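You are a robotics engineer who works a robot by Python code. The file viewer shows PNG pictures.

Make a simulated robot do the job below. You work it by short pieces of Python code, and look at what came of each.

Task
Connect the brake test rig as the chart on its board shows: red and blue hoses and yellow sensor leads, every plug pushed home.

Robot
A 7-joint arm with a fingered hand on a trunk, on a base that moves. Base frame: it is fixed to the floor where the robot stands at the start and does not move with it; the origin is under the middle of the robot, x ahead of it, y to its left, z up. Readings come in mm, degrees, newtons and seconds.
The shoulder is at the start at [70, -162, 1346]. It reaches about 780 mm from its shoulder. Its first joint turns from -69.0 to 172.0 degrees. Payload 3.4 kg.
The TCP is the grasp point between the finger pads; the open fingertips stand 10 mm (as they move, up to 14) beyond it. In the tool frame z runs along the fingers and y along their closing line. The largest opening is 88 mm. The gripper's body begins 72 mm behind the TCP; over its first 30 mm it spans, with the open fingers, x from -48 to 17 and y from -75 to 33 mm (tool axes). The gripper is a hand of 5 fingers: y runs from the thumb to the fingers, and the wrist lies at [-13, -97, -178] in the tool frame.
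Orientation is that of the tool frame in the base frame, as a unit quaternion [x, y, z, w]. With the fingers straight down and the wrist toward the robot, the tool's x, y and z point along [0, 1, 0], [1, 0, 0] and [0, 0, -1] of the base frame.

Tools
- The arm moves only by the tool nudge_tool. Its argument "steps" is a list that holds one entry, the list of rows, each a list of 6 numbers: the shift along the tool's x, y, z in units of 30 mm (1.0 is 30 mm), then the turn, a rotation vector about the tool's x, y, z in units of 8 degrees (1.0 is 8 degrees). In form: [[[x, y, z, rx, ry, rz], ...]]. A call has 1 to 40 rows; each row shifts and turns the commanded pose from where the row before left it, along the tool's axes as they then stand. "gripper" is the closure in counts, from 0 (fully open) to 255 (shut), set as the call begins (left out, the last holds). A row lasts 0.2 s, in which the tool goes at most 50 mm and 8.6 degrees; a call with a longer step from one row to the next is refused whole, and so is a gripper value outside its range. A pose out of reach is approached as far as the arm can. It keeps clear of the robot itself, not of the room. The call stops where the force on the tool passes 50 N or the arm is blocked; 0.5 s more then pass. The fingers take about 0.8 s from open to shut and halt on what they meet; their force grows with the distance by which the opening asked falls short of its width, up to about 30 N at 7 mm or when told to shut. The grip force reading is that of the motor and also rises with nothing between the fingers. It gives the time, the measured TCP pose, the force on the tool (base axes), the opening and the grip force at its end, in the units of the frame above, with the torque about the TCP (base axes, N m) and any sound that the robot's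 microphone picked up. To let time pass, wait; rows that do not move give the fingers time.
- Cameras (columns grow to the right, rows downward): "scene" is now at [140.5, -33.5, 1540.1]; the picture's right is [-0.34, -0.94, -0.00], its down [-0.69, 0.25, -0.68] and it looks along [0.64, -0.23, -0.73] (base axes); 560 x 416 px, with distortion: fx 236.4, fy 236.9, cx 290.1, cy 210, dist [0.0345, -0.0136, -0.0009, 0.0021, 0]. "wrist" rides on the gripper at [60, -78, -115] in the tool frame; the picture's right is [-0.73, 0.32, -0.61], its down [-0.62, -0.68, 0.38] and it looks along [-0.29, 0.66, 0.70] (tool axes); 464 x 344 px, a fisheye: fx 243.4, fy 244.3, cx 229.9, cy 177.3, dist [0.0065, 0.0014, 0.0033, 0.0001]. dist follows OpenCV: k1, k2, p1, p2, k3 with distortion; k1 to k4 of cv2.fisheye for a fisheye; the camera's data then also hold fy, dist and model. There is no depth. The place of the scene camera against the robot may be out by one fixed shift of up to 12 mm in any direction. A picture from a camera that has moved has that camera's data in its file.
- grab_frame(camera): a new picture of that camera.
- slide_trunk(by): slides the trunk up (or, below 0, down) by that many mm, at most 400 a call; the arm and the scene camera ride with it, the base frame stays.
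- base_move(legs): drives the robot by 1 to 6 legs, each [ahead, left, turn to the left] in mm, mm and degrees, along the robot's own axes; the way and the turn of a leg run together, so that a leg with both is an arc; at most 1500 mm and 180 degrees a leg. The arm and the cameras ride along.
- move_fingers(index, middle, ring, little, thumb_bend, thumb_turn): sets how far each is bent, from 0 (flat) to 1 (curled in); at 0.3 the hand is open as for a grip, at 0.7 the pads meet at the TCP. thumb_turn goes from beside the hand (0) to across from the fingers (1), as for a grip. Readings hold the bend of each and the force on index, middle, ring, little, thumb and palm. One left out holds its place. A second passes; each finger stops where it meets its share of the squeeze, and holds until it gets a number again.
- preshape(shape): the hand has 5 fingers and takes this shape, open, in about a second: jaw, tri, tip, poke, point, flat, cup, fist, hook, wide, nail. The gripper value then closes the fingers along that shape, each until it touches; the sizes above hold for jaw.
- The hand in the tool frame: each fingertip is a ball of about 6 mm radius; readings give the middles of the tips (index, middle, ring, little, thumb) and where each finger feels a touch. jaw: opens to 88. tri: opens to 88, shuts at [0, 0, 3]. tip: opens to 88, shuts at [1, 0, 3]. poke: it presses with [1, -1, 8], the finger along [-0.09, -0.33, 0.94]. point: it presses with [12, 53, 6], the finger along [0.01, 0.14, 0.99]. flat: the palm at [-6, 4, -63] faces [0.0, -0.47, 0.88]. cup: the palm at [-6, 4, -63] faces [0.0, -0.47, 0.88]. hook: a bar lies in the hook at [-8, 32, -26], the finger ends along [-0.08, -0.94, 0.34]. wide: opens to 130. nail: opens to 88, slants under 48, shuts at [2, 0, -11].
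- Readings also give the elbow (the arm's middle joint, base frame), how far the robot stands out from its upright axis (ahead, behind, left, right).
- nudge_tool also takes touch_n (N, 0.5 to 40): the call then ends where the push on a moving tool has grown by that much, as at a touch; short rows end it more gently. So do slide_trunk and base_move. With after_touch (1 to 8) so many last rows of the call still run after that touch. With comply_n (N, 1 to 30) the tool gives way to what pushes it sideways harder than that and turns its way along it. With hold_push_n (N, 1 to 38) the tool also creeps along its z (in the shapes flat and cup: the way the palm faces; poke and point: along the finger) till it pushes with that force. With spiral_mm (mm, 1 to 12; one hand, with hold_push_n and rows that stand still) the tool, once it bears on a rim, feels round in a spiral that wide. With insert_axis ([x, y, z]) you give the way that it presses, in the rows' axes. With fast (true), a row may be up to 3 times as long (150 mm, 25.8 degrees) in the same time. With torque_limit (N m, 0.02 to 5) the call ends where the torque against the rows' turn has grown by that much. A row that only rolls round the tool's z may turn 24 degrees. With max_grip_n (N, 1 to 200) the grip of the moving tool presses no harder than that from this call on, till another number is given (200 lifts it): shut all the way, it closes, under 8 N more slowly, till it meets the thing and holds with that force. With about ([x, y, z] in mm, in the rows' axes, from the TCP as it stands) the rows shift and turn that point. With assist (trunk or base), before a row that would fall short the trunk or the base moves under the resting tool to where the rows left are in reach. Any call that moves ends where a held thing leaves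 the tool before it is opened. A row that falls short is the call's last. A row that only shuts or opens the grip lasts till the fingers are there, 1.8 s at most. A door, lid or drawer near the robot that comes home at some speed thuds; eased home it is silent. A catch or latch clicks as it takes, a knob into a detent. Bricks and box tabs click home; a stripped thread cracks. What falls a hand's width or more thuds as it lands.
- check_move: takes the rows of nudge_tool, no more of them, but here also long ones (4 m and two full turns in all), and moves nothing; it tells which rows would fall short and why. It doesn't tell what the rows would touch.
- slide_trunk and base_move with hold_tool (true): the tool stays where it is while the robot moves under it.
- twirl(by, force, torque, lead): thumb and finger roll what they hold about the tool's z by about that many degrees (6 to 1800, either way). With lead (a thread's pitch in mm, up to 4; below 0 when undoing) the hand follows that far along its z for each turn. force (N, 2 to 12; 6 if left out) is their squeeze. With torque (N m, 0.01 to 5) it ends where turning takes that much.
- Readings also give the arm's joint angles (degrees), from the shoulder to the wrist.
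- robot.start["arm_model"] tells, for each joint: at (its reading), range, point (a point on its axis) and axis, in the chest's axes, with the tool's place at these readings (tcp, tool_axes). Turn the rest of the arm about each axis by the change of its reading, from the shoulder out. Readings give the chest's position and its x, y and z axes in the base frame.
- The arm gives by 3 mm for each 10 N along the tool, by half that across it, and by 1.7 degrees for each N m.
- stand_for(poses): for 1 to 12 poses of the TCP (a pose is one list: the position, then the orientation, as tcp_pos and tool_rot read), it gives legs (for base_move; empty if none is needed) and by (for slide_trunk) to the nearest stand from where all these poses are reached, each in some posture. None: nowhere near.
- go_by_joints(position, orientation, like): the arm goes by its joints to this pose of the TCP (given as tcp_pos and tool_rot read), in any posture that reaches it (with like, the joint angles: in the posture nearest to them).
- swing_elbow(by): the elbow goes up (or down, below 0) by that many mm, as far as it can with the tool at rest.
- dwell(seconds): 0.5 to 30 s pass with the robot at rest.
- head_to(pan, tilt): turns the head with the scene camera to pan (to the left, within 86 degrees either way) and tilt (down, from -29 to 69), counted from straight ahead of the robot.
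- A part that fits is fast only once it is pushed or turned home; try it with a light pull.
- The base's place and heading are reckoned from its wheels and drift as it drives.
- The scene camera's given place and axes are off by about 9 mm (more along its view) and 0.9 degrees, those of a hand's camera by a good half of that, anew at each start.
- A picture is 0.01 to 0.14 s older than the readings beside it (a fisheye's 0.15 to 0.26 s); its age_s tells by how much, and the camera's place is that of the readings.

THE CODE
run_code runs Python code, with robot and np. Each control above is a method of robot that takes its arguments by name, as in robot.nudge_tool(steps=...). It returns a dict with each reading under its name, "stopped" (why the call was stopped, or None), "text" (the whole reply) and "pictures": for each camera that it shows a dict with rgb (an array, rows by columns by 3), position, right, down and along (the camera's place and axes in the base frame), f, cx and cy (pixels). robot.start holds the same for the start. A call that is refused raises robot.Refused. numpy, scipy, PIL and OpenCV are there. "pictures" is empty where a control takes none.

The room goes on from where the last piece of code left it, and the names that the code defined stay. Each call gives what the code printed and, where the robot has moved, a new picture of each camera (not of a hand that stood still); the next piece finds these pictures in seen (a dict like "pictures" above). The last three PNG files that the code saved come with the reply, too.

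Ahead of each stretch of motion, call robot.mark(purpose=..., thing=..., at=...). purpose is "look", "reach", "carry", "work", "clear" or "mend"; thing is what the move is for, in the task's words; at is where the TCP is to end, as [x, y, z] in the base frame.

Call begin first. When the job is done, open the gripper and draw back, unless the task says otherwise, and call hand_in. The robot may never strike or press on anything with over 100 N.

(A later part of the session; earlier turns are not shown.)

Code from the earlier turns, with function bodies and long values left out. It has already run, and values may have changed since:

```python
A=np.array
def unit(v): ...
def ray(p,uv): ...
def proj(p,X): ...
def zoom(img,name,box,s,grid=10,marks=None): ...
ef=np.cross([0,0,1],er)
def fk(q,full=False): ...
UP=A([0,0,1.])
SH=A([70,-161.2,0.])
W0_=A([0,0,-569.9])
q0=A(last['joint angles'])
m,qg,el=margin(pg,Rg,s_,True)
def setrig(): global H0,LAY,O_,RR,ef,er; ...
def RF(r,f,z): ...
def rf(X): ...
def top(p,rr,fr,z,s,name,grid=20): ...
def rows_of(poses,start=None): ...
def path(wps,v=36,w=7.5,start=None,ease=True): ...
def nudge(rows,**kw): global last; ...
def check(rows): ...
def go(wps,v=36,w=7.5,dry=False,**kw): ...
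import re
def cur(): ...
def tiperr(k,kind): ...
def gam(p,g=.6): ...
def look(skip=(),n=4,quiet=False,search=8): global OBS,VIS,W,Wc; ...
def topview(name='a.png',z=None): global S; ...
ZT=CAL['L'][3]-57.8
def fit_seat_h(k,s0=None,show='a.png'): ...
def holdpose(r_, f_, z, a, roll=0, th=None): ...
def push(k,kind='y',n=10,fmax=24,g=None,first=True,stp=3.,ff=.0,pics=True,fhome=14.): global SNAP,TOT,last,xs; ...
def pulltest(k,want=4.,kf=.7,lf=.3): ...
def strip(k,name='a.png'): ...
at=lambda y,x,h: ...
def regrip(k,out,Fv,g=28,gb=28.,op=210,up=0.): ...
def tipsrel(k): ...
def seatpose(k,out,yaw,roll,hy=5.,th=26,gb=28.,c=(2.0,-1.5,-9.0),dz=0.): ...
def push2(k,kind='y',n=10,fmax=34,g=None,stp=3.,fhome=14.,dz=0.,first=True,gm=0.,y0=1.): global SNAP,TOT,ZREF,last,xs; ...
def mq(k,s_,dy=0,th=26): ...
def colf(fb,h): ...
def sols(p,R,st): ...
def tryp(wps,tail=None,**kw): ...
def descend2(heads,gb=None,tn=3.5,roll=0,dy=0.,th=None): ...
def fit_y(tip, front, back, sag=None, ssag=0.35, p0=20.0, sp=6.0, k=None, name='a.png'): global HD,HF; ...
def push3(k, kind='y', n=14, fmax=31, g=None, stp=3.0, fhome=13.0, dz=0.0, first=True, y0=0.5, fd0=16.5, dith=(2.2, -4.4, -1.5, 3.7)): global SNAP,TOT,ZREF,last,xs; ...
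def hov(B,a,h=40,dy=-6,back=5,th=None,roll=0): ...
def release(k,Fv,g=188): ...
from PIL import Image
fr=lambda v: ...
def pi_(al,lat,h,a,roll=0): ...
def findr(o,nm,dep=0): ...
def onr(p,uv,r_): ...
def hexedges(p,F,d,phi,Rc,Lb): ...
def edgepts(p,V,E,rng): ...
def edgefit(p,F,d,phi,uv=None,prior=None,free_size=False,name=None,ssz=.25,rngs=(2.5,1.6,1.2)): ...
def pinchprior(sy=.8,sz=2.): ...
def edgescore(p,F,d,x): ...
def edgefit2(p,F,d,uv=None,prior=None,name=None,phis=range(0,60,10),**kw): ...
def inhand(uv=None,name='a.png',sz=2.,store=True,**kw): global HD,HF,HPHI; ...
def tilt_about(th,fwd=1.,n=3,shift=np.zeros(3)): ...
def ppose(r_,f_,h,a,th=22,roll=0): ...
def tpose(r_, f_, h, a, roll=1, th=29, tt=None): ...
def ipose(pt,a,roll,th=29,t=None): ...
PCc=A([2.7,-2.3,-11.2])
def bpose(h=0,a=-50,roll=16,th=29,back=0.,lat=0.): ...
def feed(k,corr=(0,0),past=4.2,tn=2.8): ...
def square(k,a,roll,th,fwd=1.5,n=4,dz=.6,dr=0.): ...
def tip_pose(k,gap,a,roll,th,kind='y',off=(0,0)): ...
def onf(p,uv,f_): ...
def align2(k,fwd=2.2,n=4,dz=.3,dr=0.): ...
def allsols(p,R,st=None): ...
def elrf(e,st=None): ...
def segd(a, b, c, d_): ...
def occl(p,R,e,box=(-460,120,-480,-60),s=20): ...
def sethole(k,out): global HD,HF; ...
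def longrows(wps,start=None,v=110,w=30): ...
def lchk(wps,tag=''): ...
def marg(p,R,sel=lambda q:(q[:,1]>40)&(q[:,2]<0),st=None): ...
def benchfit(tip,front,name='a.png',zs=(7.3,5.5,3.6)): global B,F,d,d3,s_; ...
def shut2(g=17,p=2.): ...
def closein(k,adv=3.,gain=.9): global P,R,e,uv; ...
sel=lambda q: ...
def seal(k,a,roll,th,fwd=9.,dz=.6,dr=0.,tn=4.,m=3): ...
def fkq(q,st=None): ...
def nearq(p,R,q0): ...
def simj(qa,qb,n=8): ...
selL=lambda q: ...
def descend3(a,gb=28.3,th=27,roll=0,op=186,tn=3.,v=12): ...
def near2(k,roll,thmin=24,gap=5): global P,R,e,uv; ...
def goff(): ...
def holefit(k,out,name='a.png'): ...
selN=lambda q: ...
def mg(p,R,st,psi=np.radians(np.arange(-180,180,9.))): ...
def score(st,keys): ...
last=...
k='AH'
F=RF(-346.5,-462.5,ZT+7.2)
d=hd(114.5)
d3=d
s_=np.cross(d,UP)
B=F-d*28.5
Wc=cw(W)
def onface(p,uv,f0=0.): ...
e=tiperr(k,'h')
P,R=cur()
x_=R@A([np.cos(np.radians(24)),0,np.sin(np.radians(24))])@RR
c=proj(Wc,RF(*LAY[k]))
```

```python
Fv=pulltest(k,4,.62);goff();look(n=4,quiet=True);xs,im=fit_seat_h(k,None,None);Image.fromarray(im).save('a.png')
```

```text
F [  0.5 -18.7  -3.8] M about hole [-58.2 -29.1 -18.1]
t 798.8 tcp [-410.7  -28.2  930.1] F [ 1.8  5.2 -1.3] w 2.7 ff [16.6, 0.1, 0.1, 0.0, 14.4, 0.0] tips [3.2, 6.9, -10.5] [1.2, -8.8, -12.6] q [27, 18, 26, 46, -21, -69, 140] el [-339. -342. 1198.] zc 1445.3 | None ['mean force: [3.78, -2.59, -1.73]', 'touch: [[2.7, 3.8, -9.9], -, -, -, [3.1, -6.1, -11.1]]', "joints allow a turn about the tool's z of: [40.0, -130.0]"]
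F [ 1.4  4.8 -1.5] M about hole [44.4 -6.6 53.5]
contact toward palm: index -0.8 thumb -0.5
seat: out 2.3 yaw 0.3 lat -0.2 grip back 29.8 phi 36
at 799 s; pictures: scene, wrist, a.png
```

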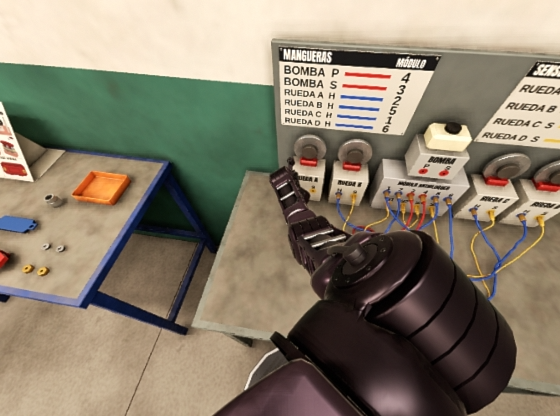

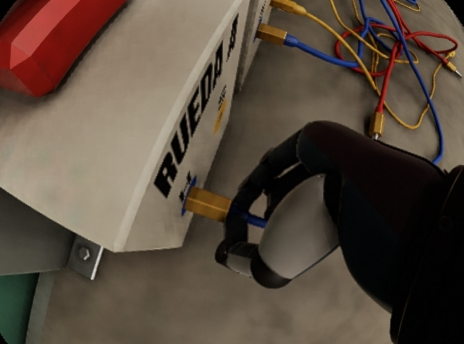

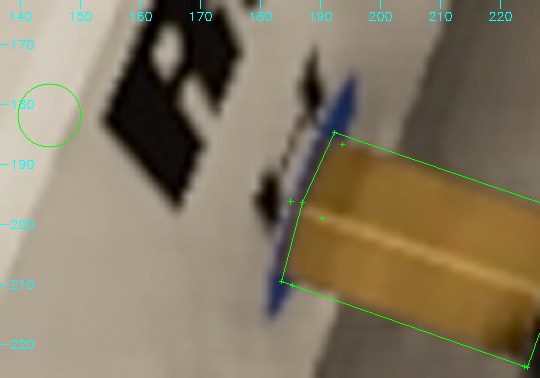

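```python
release(k,Fv,208)
P,R=cur();w1=(P-R[:,2]*22-ef*8,R);w2=holdpose(-385,-105,1000,20,12,27)
robot.mark(purpose='clear',thing='plug in A H',at=w2[0].tolist())
if tryp([w1,w2],v=22,w=5): go([w1,w2],v=22,w=5)
look(n=8);zoom(gam(Wc,.7)['rgb'],'b.png',(150,0,464,200),4,grid=20);topview('a.png')
top(gam(Wc,.7),(-460,160),(-460,20),ZT+5,2.2,'c.png',50)
```

```text
t 799.7 tcp [-411.2  -31.   930.9] F [-0.4  1.   0. ] w 18.3 ff [0.0, 0.0, 0.0, 0.0, 0.0, 0.0] tips [1.5, 15.5, -9.5] [1.2, -15.5, -10.8] q [27, 18, 26, 45, -21, -69, 140] el [-339. -344. 1195.] zc 1444.9 | None ["joints allow a turn about the tool's z of: [40.0, -130.0]"]
8 every row is in reach
t 801.7 tcp [-387.9 -100.2  987.4] F [-0.8  0.7  0.4] w 17.9 ff [0.0, 0.0, 0.0, 0.0, 0.0, 0.1] tips [2.1, 15.1, -9.9] [1.6, -14.8, -12.9] q [7, 6, 30, 90, -27, -80, 109] el [-295. -443. 1143.] zc 1444.2 | None ["joints allow a turn about the tool's z of: [150.0, -360.0]"]
vis [-386.4  -99.3  988.9] cam [-433.9 -116.  1129.7] {'AS': [0.0, 0.0]} []
at 802 s; pictures: scene, wrist, b.png, a.png, c.png
```

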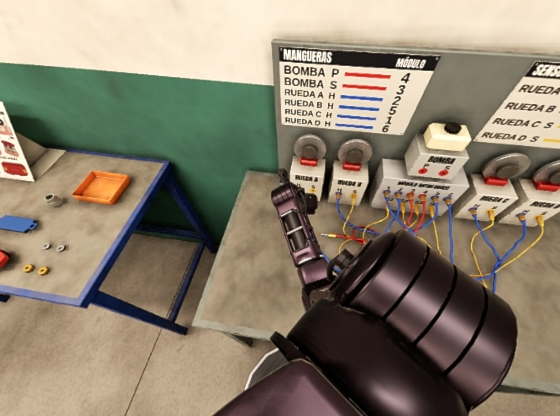

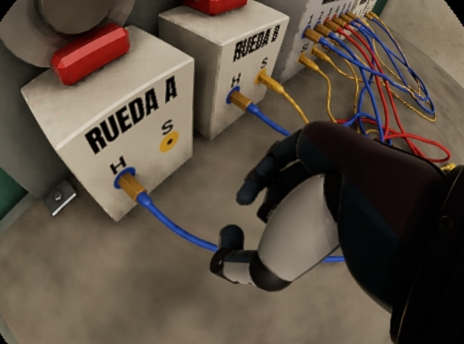

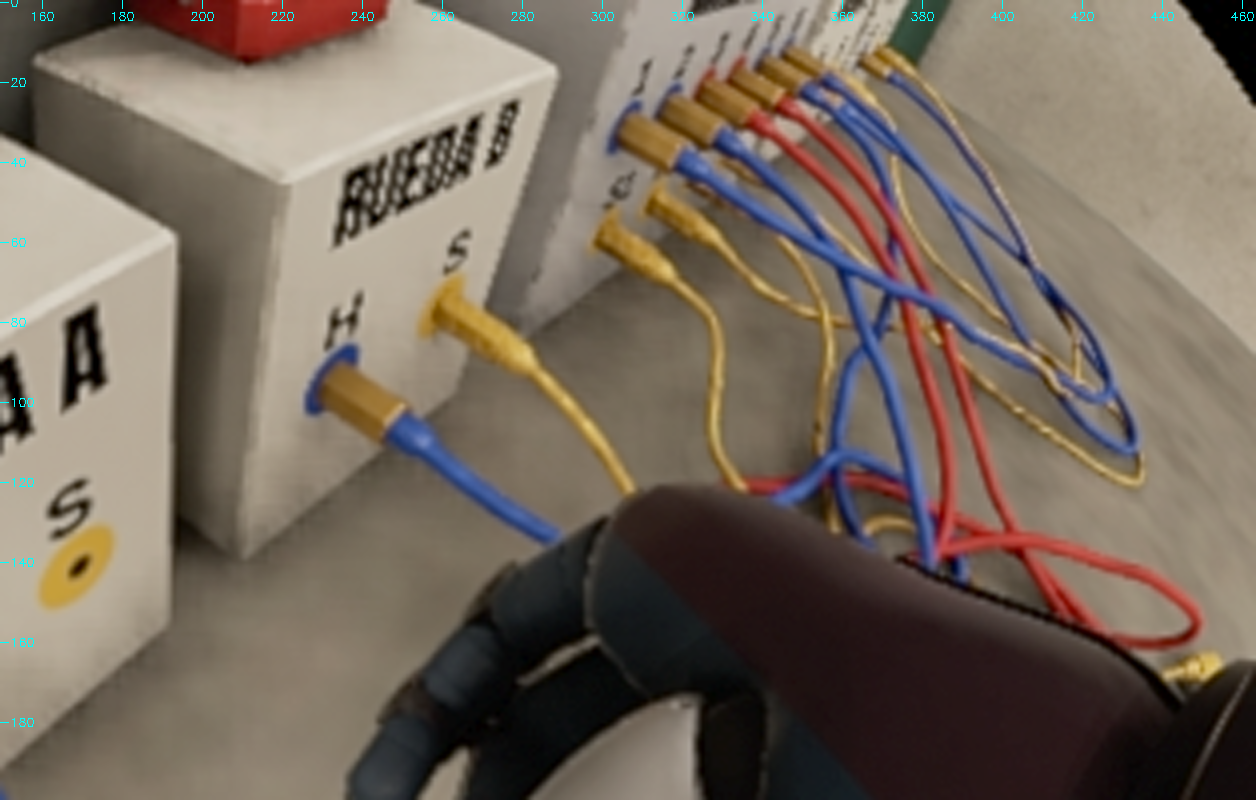

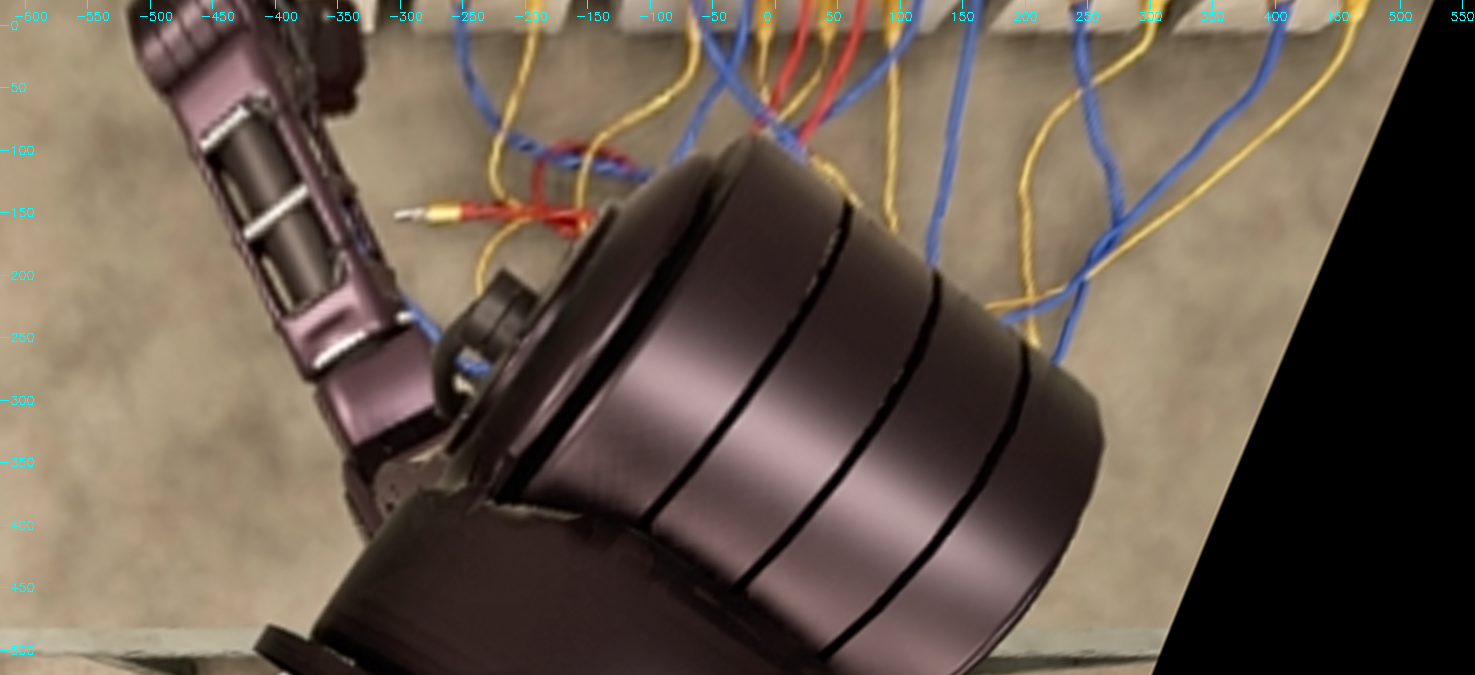

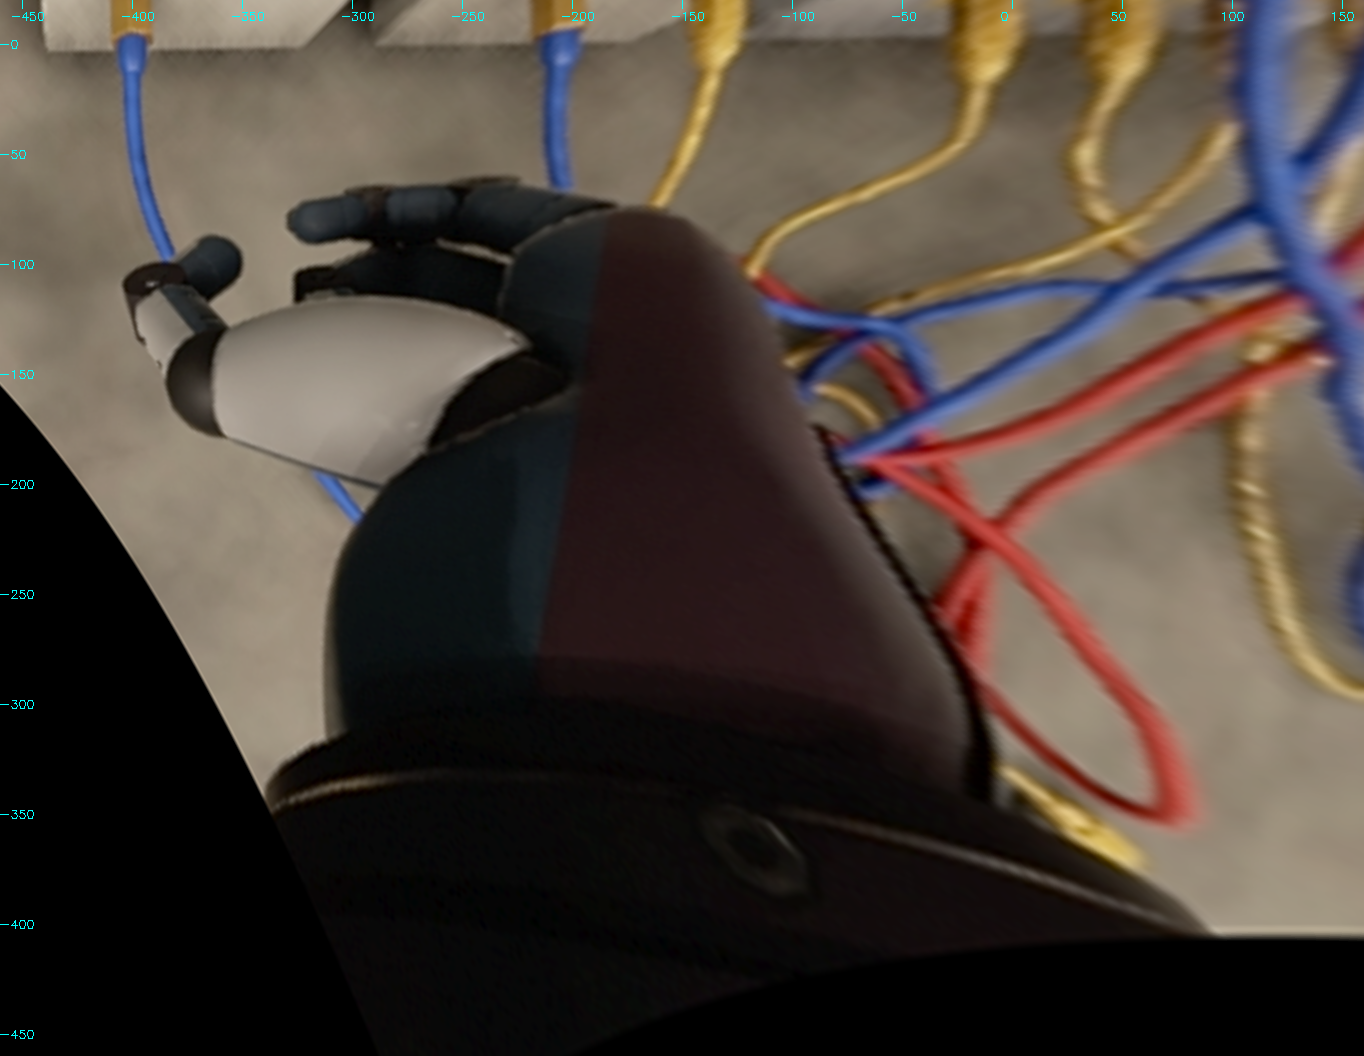

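```python
print({k_:type(v) for k_,v in Wc.items()})
def camat(pose):
    P,R=cur();P2,R2=pose;Q=R2@R.T;p=dict(Wc);p['position']=P2+Q@(Wc['position']-P)
    for n_ in('right','down','along'): p[n_]=Q@A(Wc[n_])
    return p
pts=[RF(r_,f_,ZT+5) for r_,f_ in((-277,-150),(-190,-100),(-100,-170),(-100,-280),(-30,-260),(75,-350),(0,-370),(-200,-290))]
ims=[]
for c_ in((-280,-260,1030,-10,10,27),(-250,-330,1040,-10,5,27),(-300,-220,1020,-30,10,27),(-240,-300,1030,0,0,27)):
    po=holdpose(*c_);p=camat(po);ims.append(zoom(Wc['rgb'],None,(0,0,464,344),1,0,marks=[proj(p,x) for x in pts]));lchk([po],str(c_))
Image.fromarray(np.vstack([np.hstack(ims[:2]),np.hstack(ims[2:])])).resize((1392,1032)).save('a.png')
```

```text
{'position': <class 'numpy.ndarray'>, 'right': <class 'numpy.ndarray'>, 'down': <class 'numpy.ndarray'>, 'along': <class 'numpy.ndarray'>, 'f': <class 'float'>, 'cx': <class 'float'>, 'cy': <class 'float'>, 'fy': <class 'float'>, 'dist': <class 'numpy.ndarray'>, 'model': <class 'str'>, 'age_s': <class 'float'>, 'rgb': <class 'numpy.ndarray'>}
(-280, -260, 1030, -10, 10, 27) 2 every row is in reach
(-250, -330, 1040, -10, 5, 27) 3 would fall short: row 3 (row 3: the arm would meet the robot's body; short by 25.0 mm and 3.0 degrees; the last pose is in reach with the trunk moved by -450.0 mm; with assist the robot looks for a place from which the rows are in reach)
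(-300, -220, 1020, -30, 10, 27) 2 every row is in reach
(-240, -300, 1030, 0, 0, 27) 3 every row is in reach
at 802 s; pictures: scene, wrist, a.png
```

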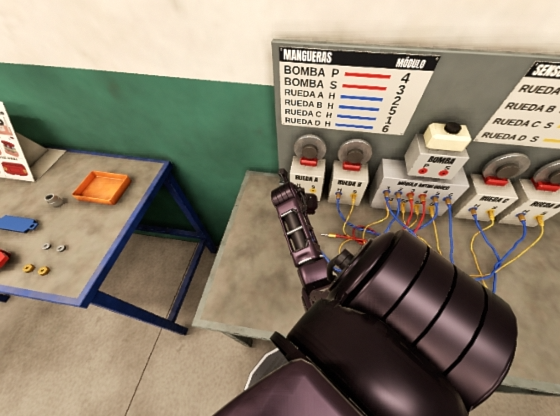

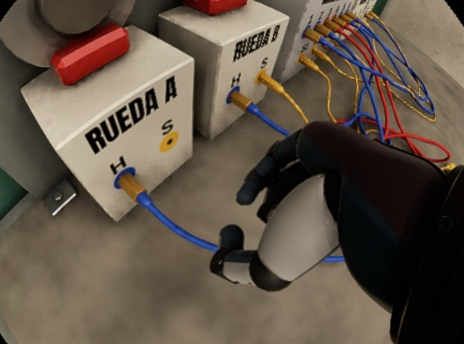

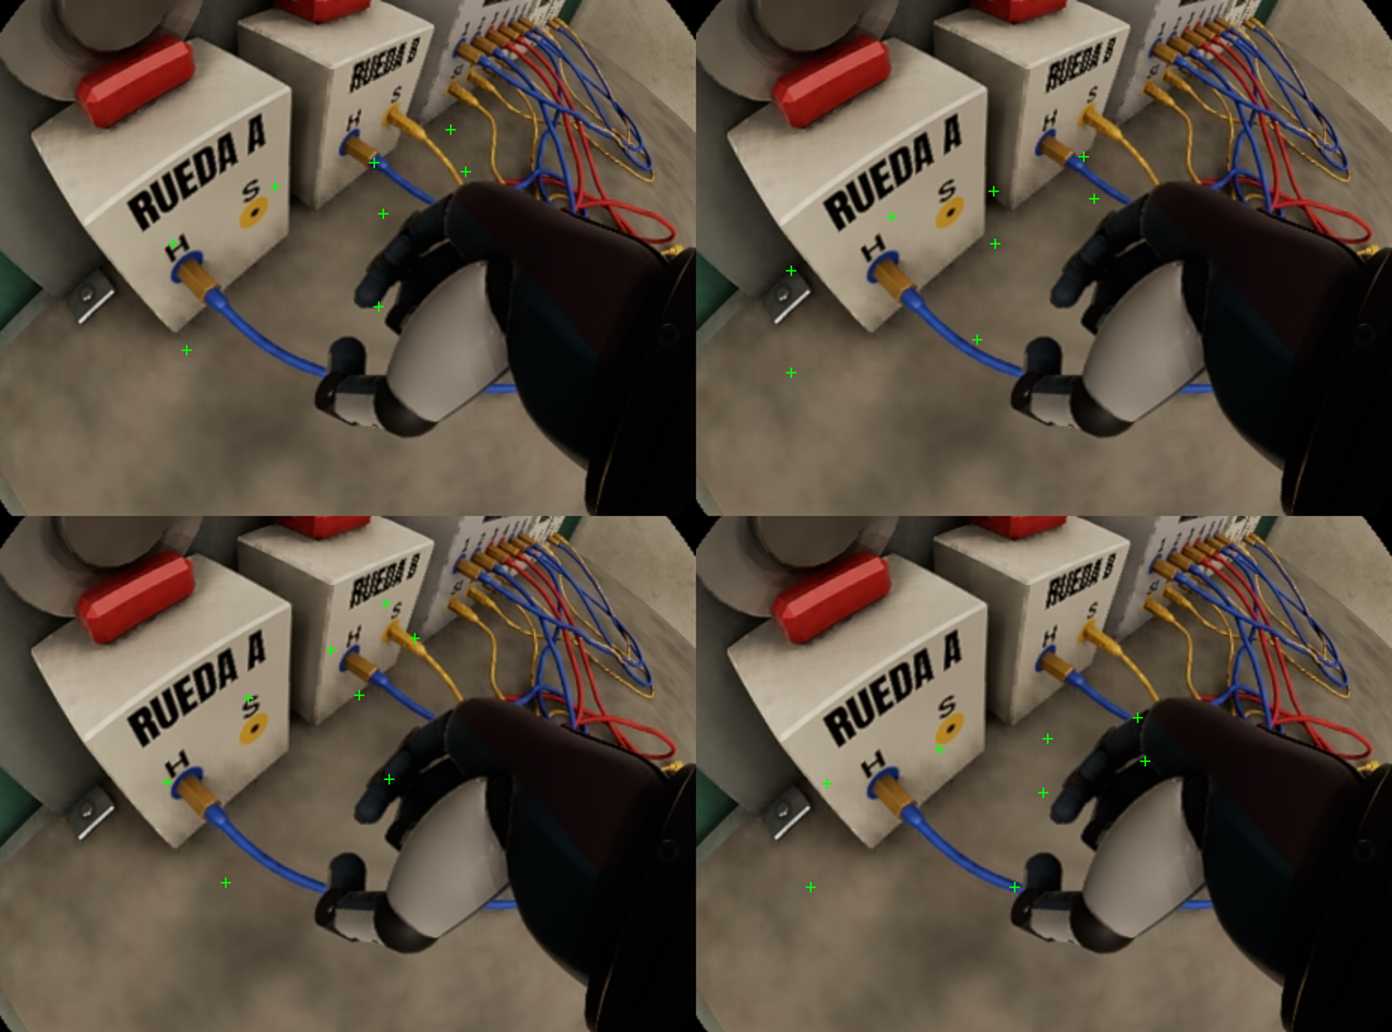

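```python
po=holdpose(-262,-245,1000,-8,8,27)
robot.mark(purpose='look',thing='crossings of the red hoses',at=po[0].tolist())
if tryp([po]): go([po],gripper=186)
look(n=10);zoom(gam(Wc,.7)['rgb'],'b.png',(90,40,370,260),5,grid=20)
top(gam(Wc,.7),(-340,140),(-420,-40),ZT+7,3,'c.png',20);WT=Wc
```

```text
7 every row is in reach
t 805.6 tcp [-265.4 -242.3  988.3] F [0.5 0.2 0.3] w 23.9 ff [0.1, 0.0, 0.1, 0.0, 0.0, 0.0] tips [1.9, 17.9, -10.0] [1.6, -19.7, -11.9] q [74, -9, 147, 115, -5, -16, 1] el [-528. -384. 1339.] zc 1444.2 | None ["joints allow a turn about the tool's z of: [0.0, -10.0]"]
vis [-265.2 -242.5  989. ] cam [-325.1 -233.  1125.7] {} []
at 806 s; pictures: scene, wrist, b.png, c.png
```

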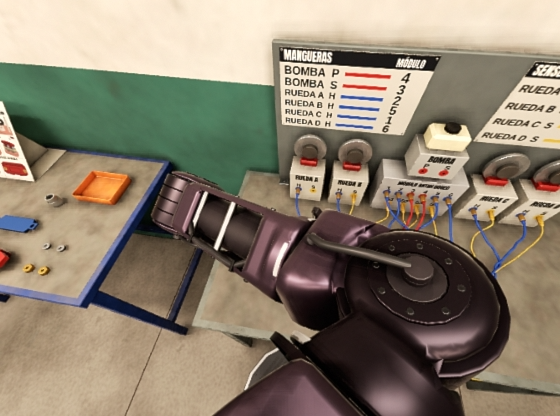

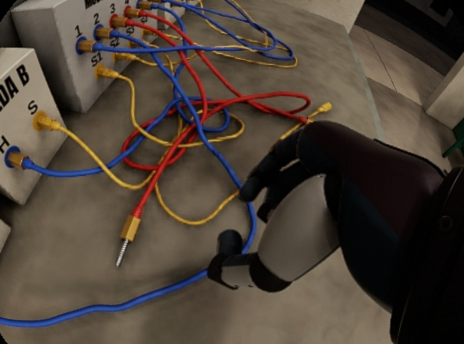

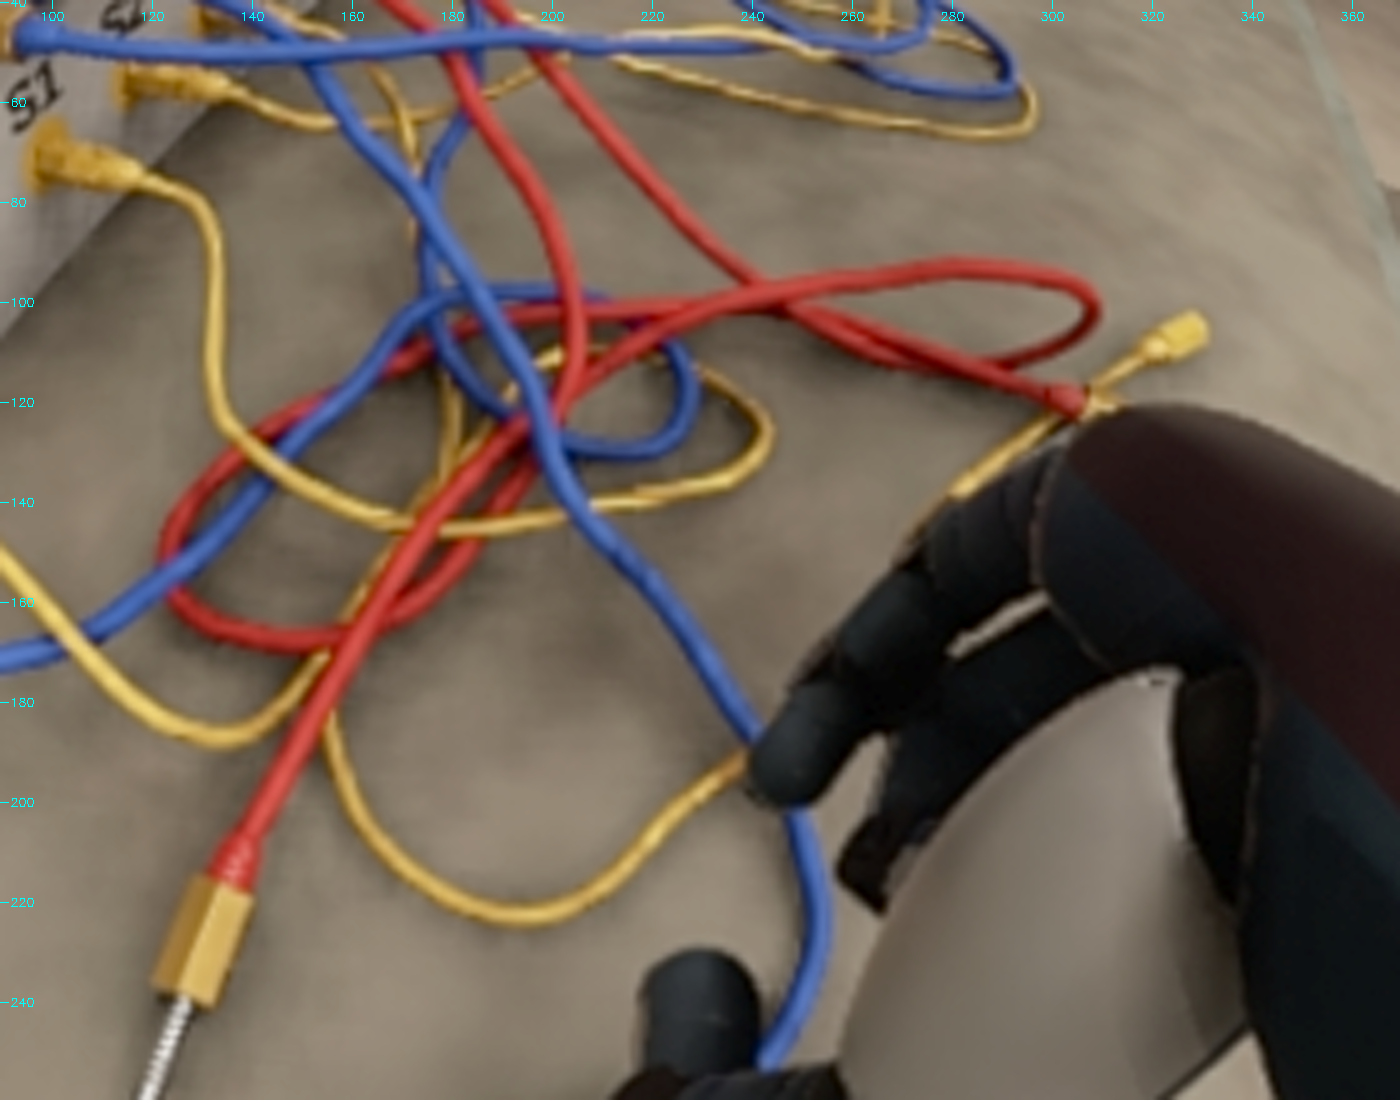

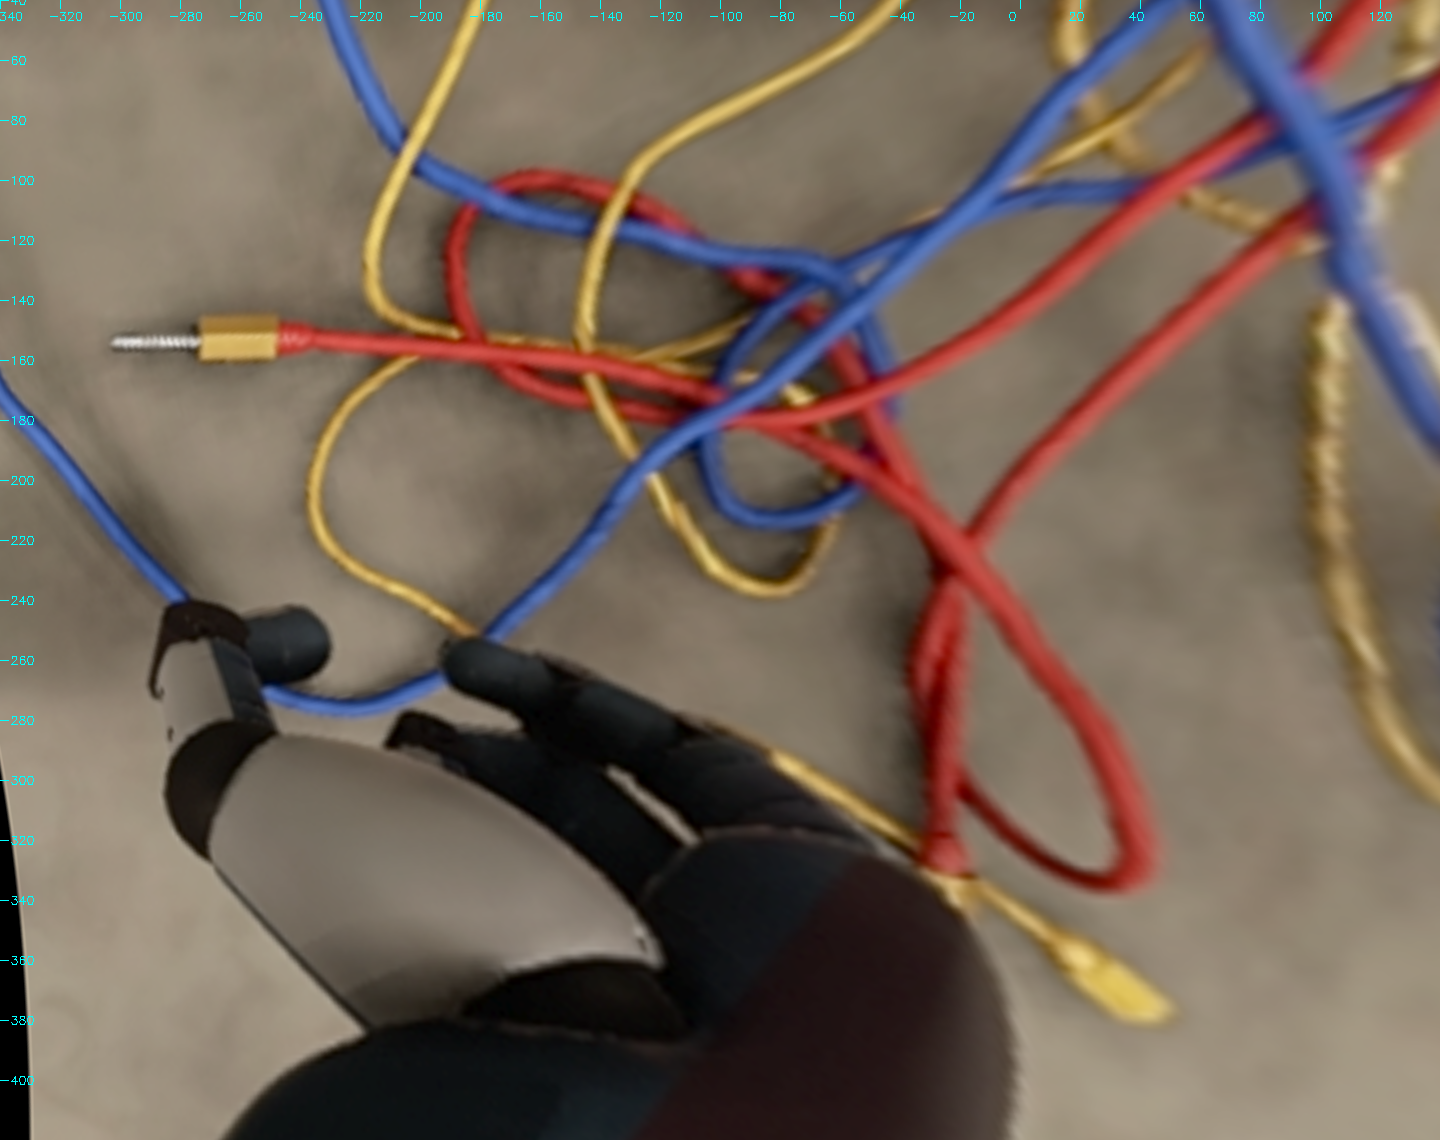

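```python
Bb=RF(-246,-153,ZT+8);w4=hov(Bb,91,42,th=27,back=8)
print(allsols(*w4));tryp([w4]);q0=A(last['joint angles'] if 'joint angles' in last else eval(re.search(r'joint angles: (\[.*\])',last['text']).group(1)))
qg=nearq(*w4,A([-30,0,5,100,-45,-45,115]));print(qg.round());simj(q0,qg,10)
for c_ in((-246,-153,888,91,0,26.5),(-400,-160,950,88,0,28),(-330,-170,1050,60,0,28),(-150,-170,1100,20,10,28),(-29,-80,1094,-5,20,25),(-29,-20,1094,-5,20,25),(-29,-20,1094,-5,0,25),(29,-20,1094,-5,10,25)):
    print(c_,allsols(*holdpose(*c_)))
```

```text
Traceback (most recent call last):
  File "code441", line 2, in <module>
    print(allsols(*w4));tryp([w4]);q0=A(last['joint angles'] if 'joint angles' in last else eval(re.search(r'joint angles: (\[.*\])',last['text']).group(1)))
          ~~~~~~~^^^^^
  File "code298", line 4, in allsols
    st=st or stand(last);q,el=ik_all(*tochest(p,R,st))
                              ~~~~~~^^^^^^^^^^^^^^^^^^
  File "code8", line 10, in ik_all
    w=p+R@WT-SH;D=np.linalg.norm(w)
        ~^~~
ValueError: matmul: Input operand 1 does not have enough dimensions (has 0, gufunc core with signature (n?,k),(k,m?)->(n?,m?) requires 1)
at 806 s; pictures: none, as the robot has not moved
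```

```python
WTANG=WT
_,RZ_,_,_=fk([0]*7,True);pZ_=fk([0]*7)[0];WT=RZ_.T@(SH+W0_-pZ_);print(WT)
print(allsols(*w4));tryp([w4]);q0=A(eval(re.search(r'joint angles: (\[.*\])',last['text']).group(1)))
print(nearq(*cur(),q0))
qg=nearq(*w4,A([-30,0,5,100,-45,-45,115]));print(qg.round());simj(q0,qg,10)
for c_ in((-246,-153,888,91,0,26.5),(-400,-160,950,88,0,28),(-330,-170,1050,60,0,28),(-150,-170,1100,20,10,28),(-29,-80,1094,-5,20,25),(-29,-20,1094,-5,20,25),(-29,-20,1094,-5,0,25),(29,-20,1094,-5,10,25)):
    print(c_,allsols(*holdpose(*c_)))
```

```text
[ -12.4  -96.9 -177.8]
['out 46 [-19, 8, 56, 82, 55, -44, -11]', 'mid 30 [-5, 2, 75, 82, 46, -57, -25]', 'outflip 42 [-24, 71, -49, 82, 121, 34, 17]']
15 every row is in reach
[ 73.5  -9.8 145.7 114.7  -8.8 -16.2   5.8]
[-43.  45.   6.  82. -19.  -8. 121.]
tcp [-265. -242.  989.] wrist [-352. -322. 1154.] cam [-323. -232. 1128.] el [-530. -382. 1337.]
tcp [-154. -175. 1037.] wrist [-278. -279. 1159.] cam [-238. -190. 1161.] el [-491. -367. 1284.]
tcp [ -73. -113. 1115.] wrist [-216. -240. 1183.] cam [-179. -155. 1214.] el [-443. -359. 1239.]
tcp [ -39.  -55. 1206.] wrist [-176. -205. 1219.] cam [-155. -126. 1273.] el [-389. -357. 1205.]
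tcp [ -57.   -2. 1285.] wrist [-162. -172. 1253.] cam [-166. -101. 1320.] el [-331. -360. 1182.]
tcp [-117.   41. 1328.] wrist [-173. -146. 1273.] cam [-203.  -83. 1341.] el [-274. -367. 1172.]
tcp [-200.   66. 1319.] wrist [-197. -131. 1267.] cam [-251.  -77. 1328.] el [-218. -375. 1173.]
tcp [-277.   62. 1254.] wrist [-220. -131. 1235.] cam [-294.  -86. 1280.] el [-166. -383. 1184.]
tcp [-322.   23. 1148.] wrist [-226. -152. 1181.] cam [-313. -116. 1206.] el [-119. -391. 1204.]
tcp [-312.  -52. 1025.] wrist [-203. -194. 1121.] cam [-297. -167. 1123.] el [ -78. -397. 1231.]
tcp [-241. -159.  920.] wrist [-148. -254. 1073.] cam [-241. -237. 1050.] el [ -45. -400. 1265.]
(-246, -153, 888, 91, 0, 26.5) ['out 50 [-16, 11, 52, 68, 61, -36, -19]', 'outflip 48 [-13, 63, -57, 68, 115, 30, 22]']
(-400, -160, 950, 88, 0, 28) ['out 50 [-15, 11, 27, 92, 15, -39, 43]', 'mid 38 [-9, 2, 38, 92, 19, -42, 25]', 'in 15 [42, -13, 112, 92, 12, -63, -53]', 'outflip 4 [45, 66, -116, 92, 159, 49, 2]']
(-330, -170, 1050, 60, 0, 28) ['out 20 [-21, 6, 33, 121, -6, -65, 73]', 'mid 22 [-11, -7, 45, 121, -5, -64, 53]', 'in 16 [-5, -12, 52, 121, -4, -63, 42]']
(-150, -170, 1100, 20, 10, 28) ['out 18 [66, 12, 125, 126, -19, -66, -20]', 'mid 7 [44, 1, 110, 126, -18, -75, 9]', 'outflip 3 [92, 122, -138, 126, -161, 70, -8]']
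(-29, -80, 1094, -5, 20, 25) ['out 28 [60, 37, 119, 90, -50, -58, 23]', 'outflip 31 [52, 109, -115, 90, -121, 33, -4]']
(-29, -20, 1094, -5, 20, 25) ['out 32 [55, 40, 114, 73, -57, -56, 40]', 'outflip 58 [1, 101, -77, 73, -91, 21, -21]']
(-29, -20, 1094, -5, 0, 25) ['out 42 [47, 29, 105, 75, -64, -46, 56]', 'outflip 43 [-9, 96, -58, 75, -116, 47, -6]']
(29, -20, 1094, -5, 10, 25) ['out 35 [42, 42, 112, 66, -54, -53, 47]', 'outflip 50 [0, 98, -80, 66, -94, 23, -22]']
at 806 s; pictures: scene, wrist
```

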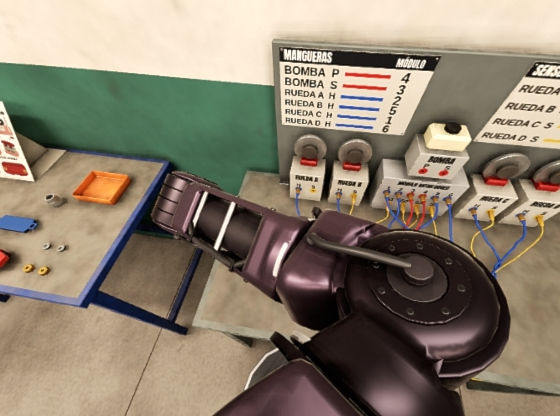

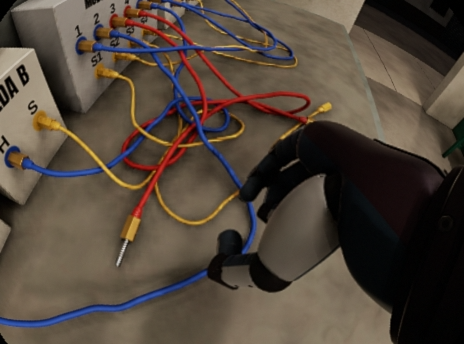

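```python
k='P'
mid=[holdpose(-250,-195,990,48,2,27)]
if tryp(mid+[w4],w=6.5):
    robot.mark(purpose='reach',thing='free plug of the red hose from port 4',at=w4[0].tolist())
    go(mid+[w4],w=6.5,gripper=186)
    look(n=6)
    zoom(gam(Wc,.7)['rgb'],'b.png',(100,100,330,300),5,marks=[proj(Wc,Bb)])
    topview('a.png')
```

```text
17 every row is in reach
t 810.0 tcp [-239.5 -159.3  920.1] F [ 0.3  0.1 -0.1] w 23.9 ff [0.1, 0.0, 0.0, 0.1, 0.0, 0.0] tips [1.9, 17.9, -10.0] [1.6, -19.7, -11.9] q [32, 9, 126, 82, 12, -81, -67] el [-355. -379. 1183.] zc 1445.4 | None ["joints allow a turn about the tool's z of: [150.0, -70.0]"]
vis [-240.4 -159.5  921. ] cam [-239.5 -237.9 1048.4] {'AS': [0.0, 0.0]} []
at 810 s; pictures: scene, wrist, b.png, a.png
```

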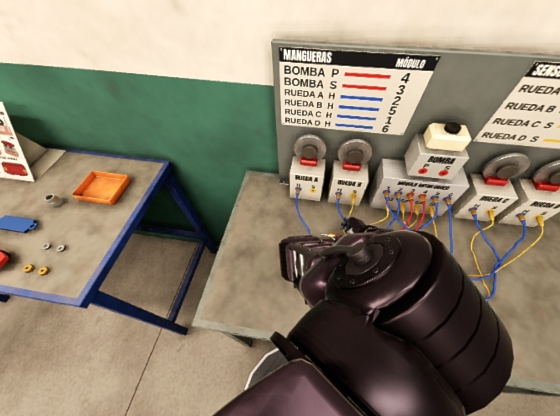

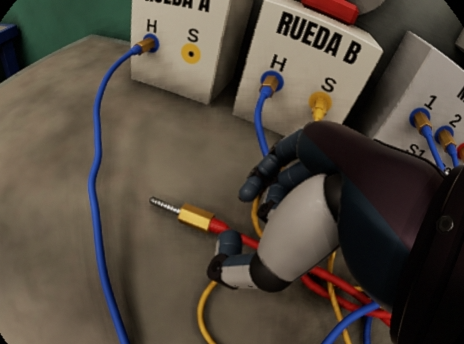

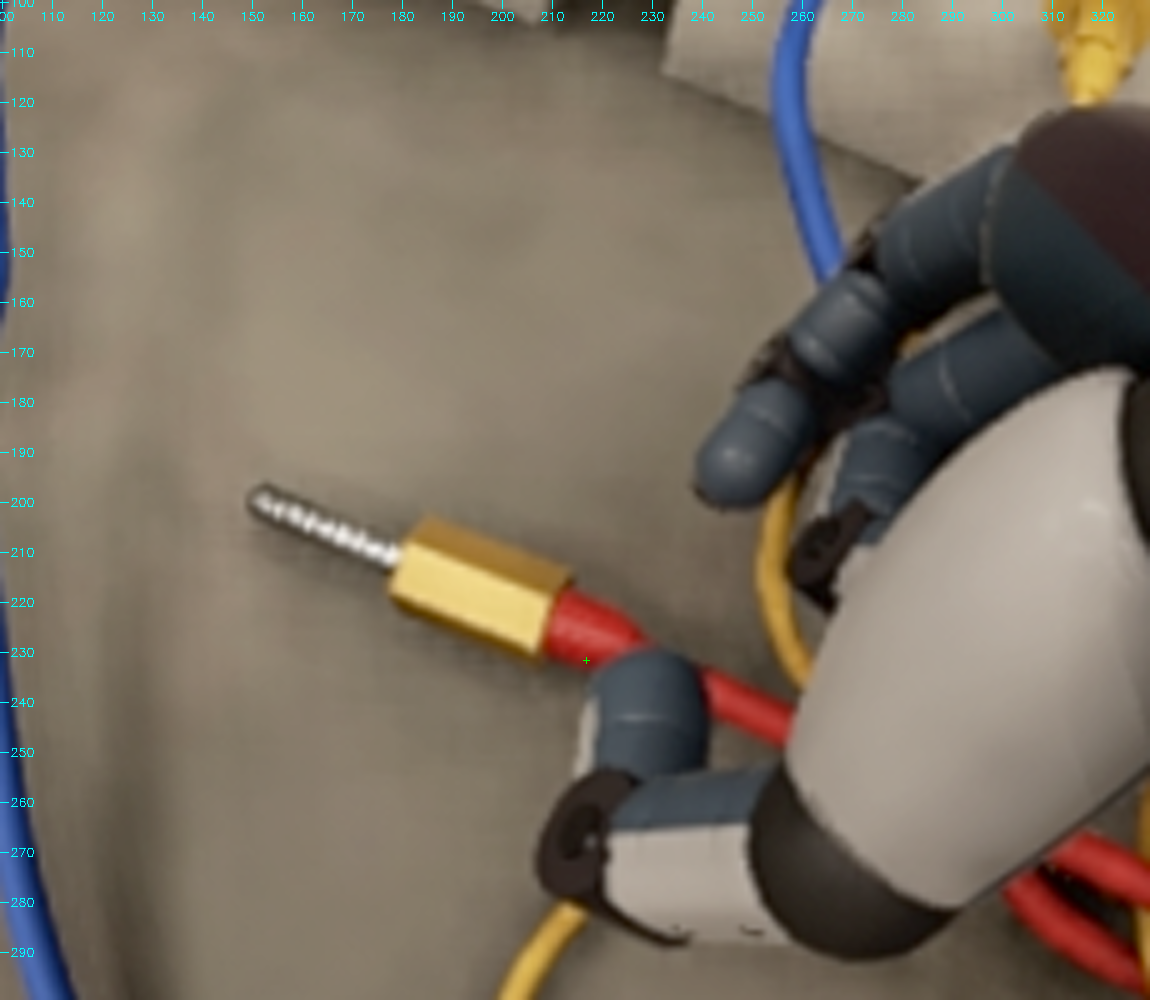

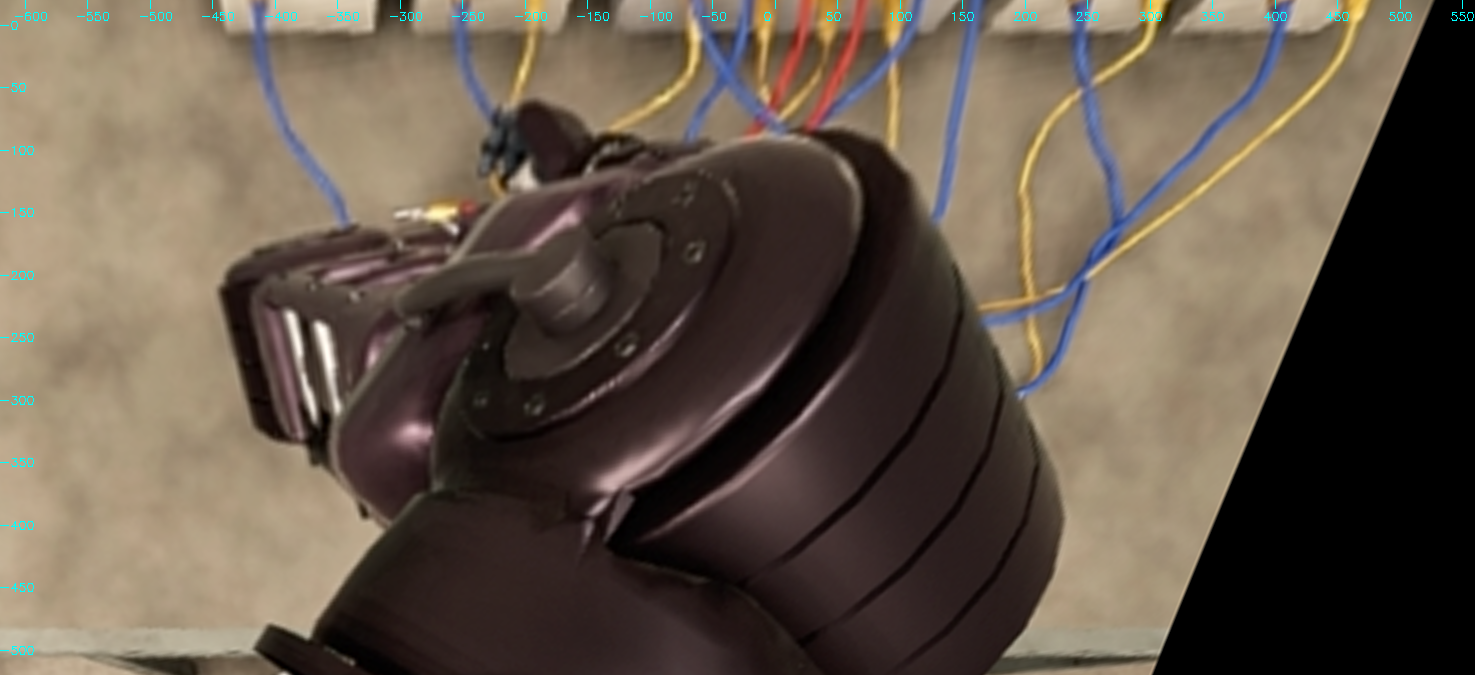

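```python
benchfit((152.5,200),(181,212),name='a.png')
# two-view check with the previous picture
def tri(pa,ua,pb,ub):
    da,db=unit(ray(pa,A(ua,float))),unit(ray(pb,A(ub,float)));t=np.linalg.lstsq(np.c_[da,-db],pb['position']-pa['position'],rcond=None)[0];a,b=pa['position']+da*t[0],pb['position']+db*t[1];return rf((a+b)/2)-[0,0,ZT],np.linalg.norm(a-b)
zoom(gam(WTANG,.7)['rgb'],'b.png',(100,195,160,275),11,marks=[proj(WTANG,F),proj(WTANG,F+d3*27),proj(WTANG,F-d3*23.3)])
print(proj(WTANG,F),proj(WTANG,F+d3*27),proj(WTANG,F-d3*23.3))
```

```text
F [-276.1 -149.9  888.2] pitch -7.4 heading 89.4 [-20.5   7.8  23.4  27. ] [0.2 0.3 0.4 0.6 0.9] B [-247.8 -150.2  891.9] h 11.1
[122.4 239.9] [113.6 264.8] [130.3 219. ]
at 810 s; pictures: a.png, b.png
```

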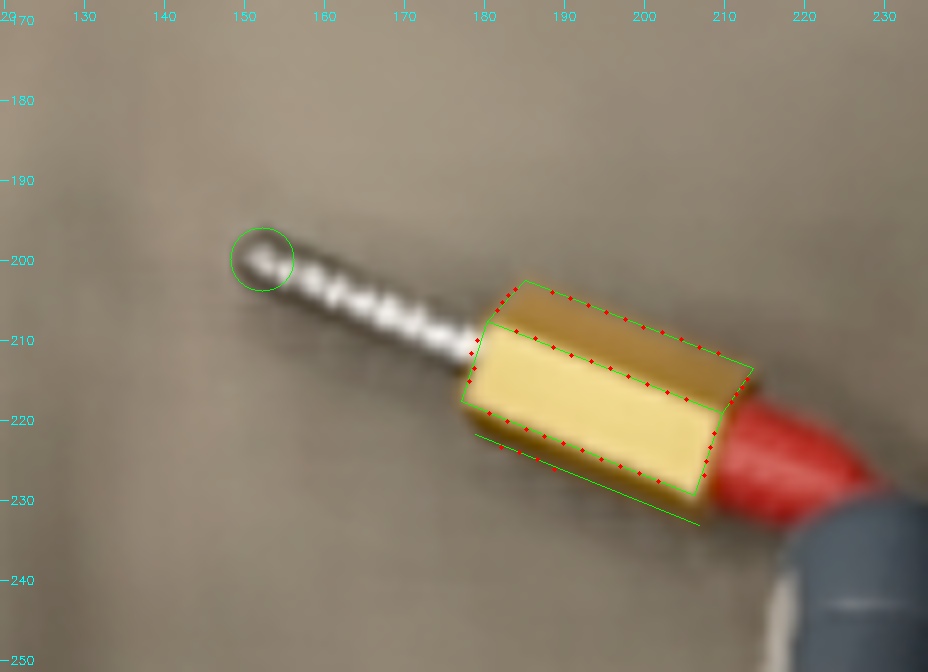

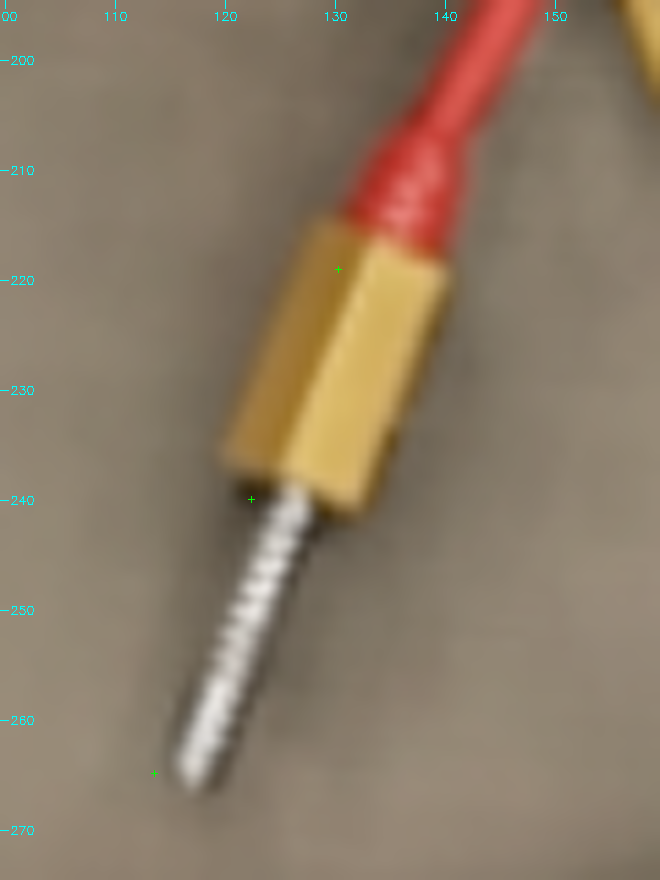

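```python
pg=bpose(1.8,89.4,0,23,back=.3)
robot.mark(purpose='reach',thing='red plug',at=pg[0].tolist())
ps=path([(pg[0]+UP*16,pg[1])],v=12,w=4,ease=False)+[(pg[0]+UP*h,pg[1]) for h in(9,4,1.5,0)]
t=check(rows_of(ps));print(t[:200])
if t.startswith('every'): nudge(rows_of(ps),touch_n=3)
look(n=6);P,R=cur();v=P+R@PCc-B;print('pinch - boot: back %.1f lat %.1f up %.1f'%(-(v@d),v@s_,v[2]))
zoom(gam(Wc,.7)['rgb'],'b.png',(130,140,300,270),6,marks=[(193,194.5),(231,210),proj(Wc,F),proj(Wc,F-d3*23.4),proj(Wc,F+d3*27)])
```

```text
every row is in reach
fingertips at the last pose, as now bent (base frame): [[857.0, -4.0, 892.0], [829.0, -15.0, 916.0], [822.0, -28.0, 917.0], [816.0, -37.0, 918.0], [823.0, 10.0, 894.0]]
t 812.3 tcp [-249.3 -146.7  881.5] F [-0.3  0.4  0.9] w 23.9 ff [0.1, 0.1, 0.0, 0.1, 0.0, 0.0] tips [1.9, 17.9, -10.0] [1.6, -19.7, -11.9] q [32, 10, 127, 72, 12, -68, -71] el [-349. -375. 1181.] zc 1445.2 | None ["joints allow a turn about the tool's z of: [60.0, -60.0]"]
vis [-249.9 -146.1  882.7] cam [-260.4 -225.9 1008.8] {'AS': [-0.0, 0.1]} []
pinch - boot: back -0.2 lat 1.7 up 2.2
at 812 s; pictures: scene, wrist, b.png
```

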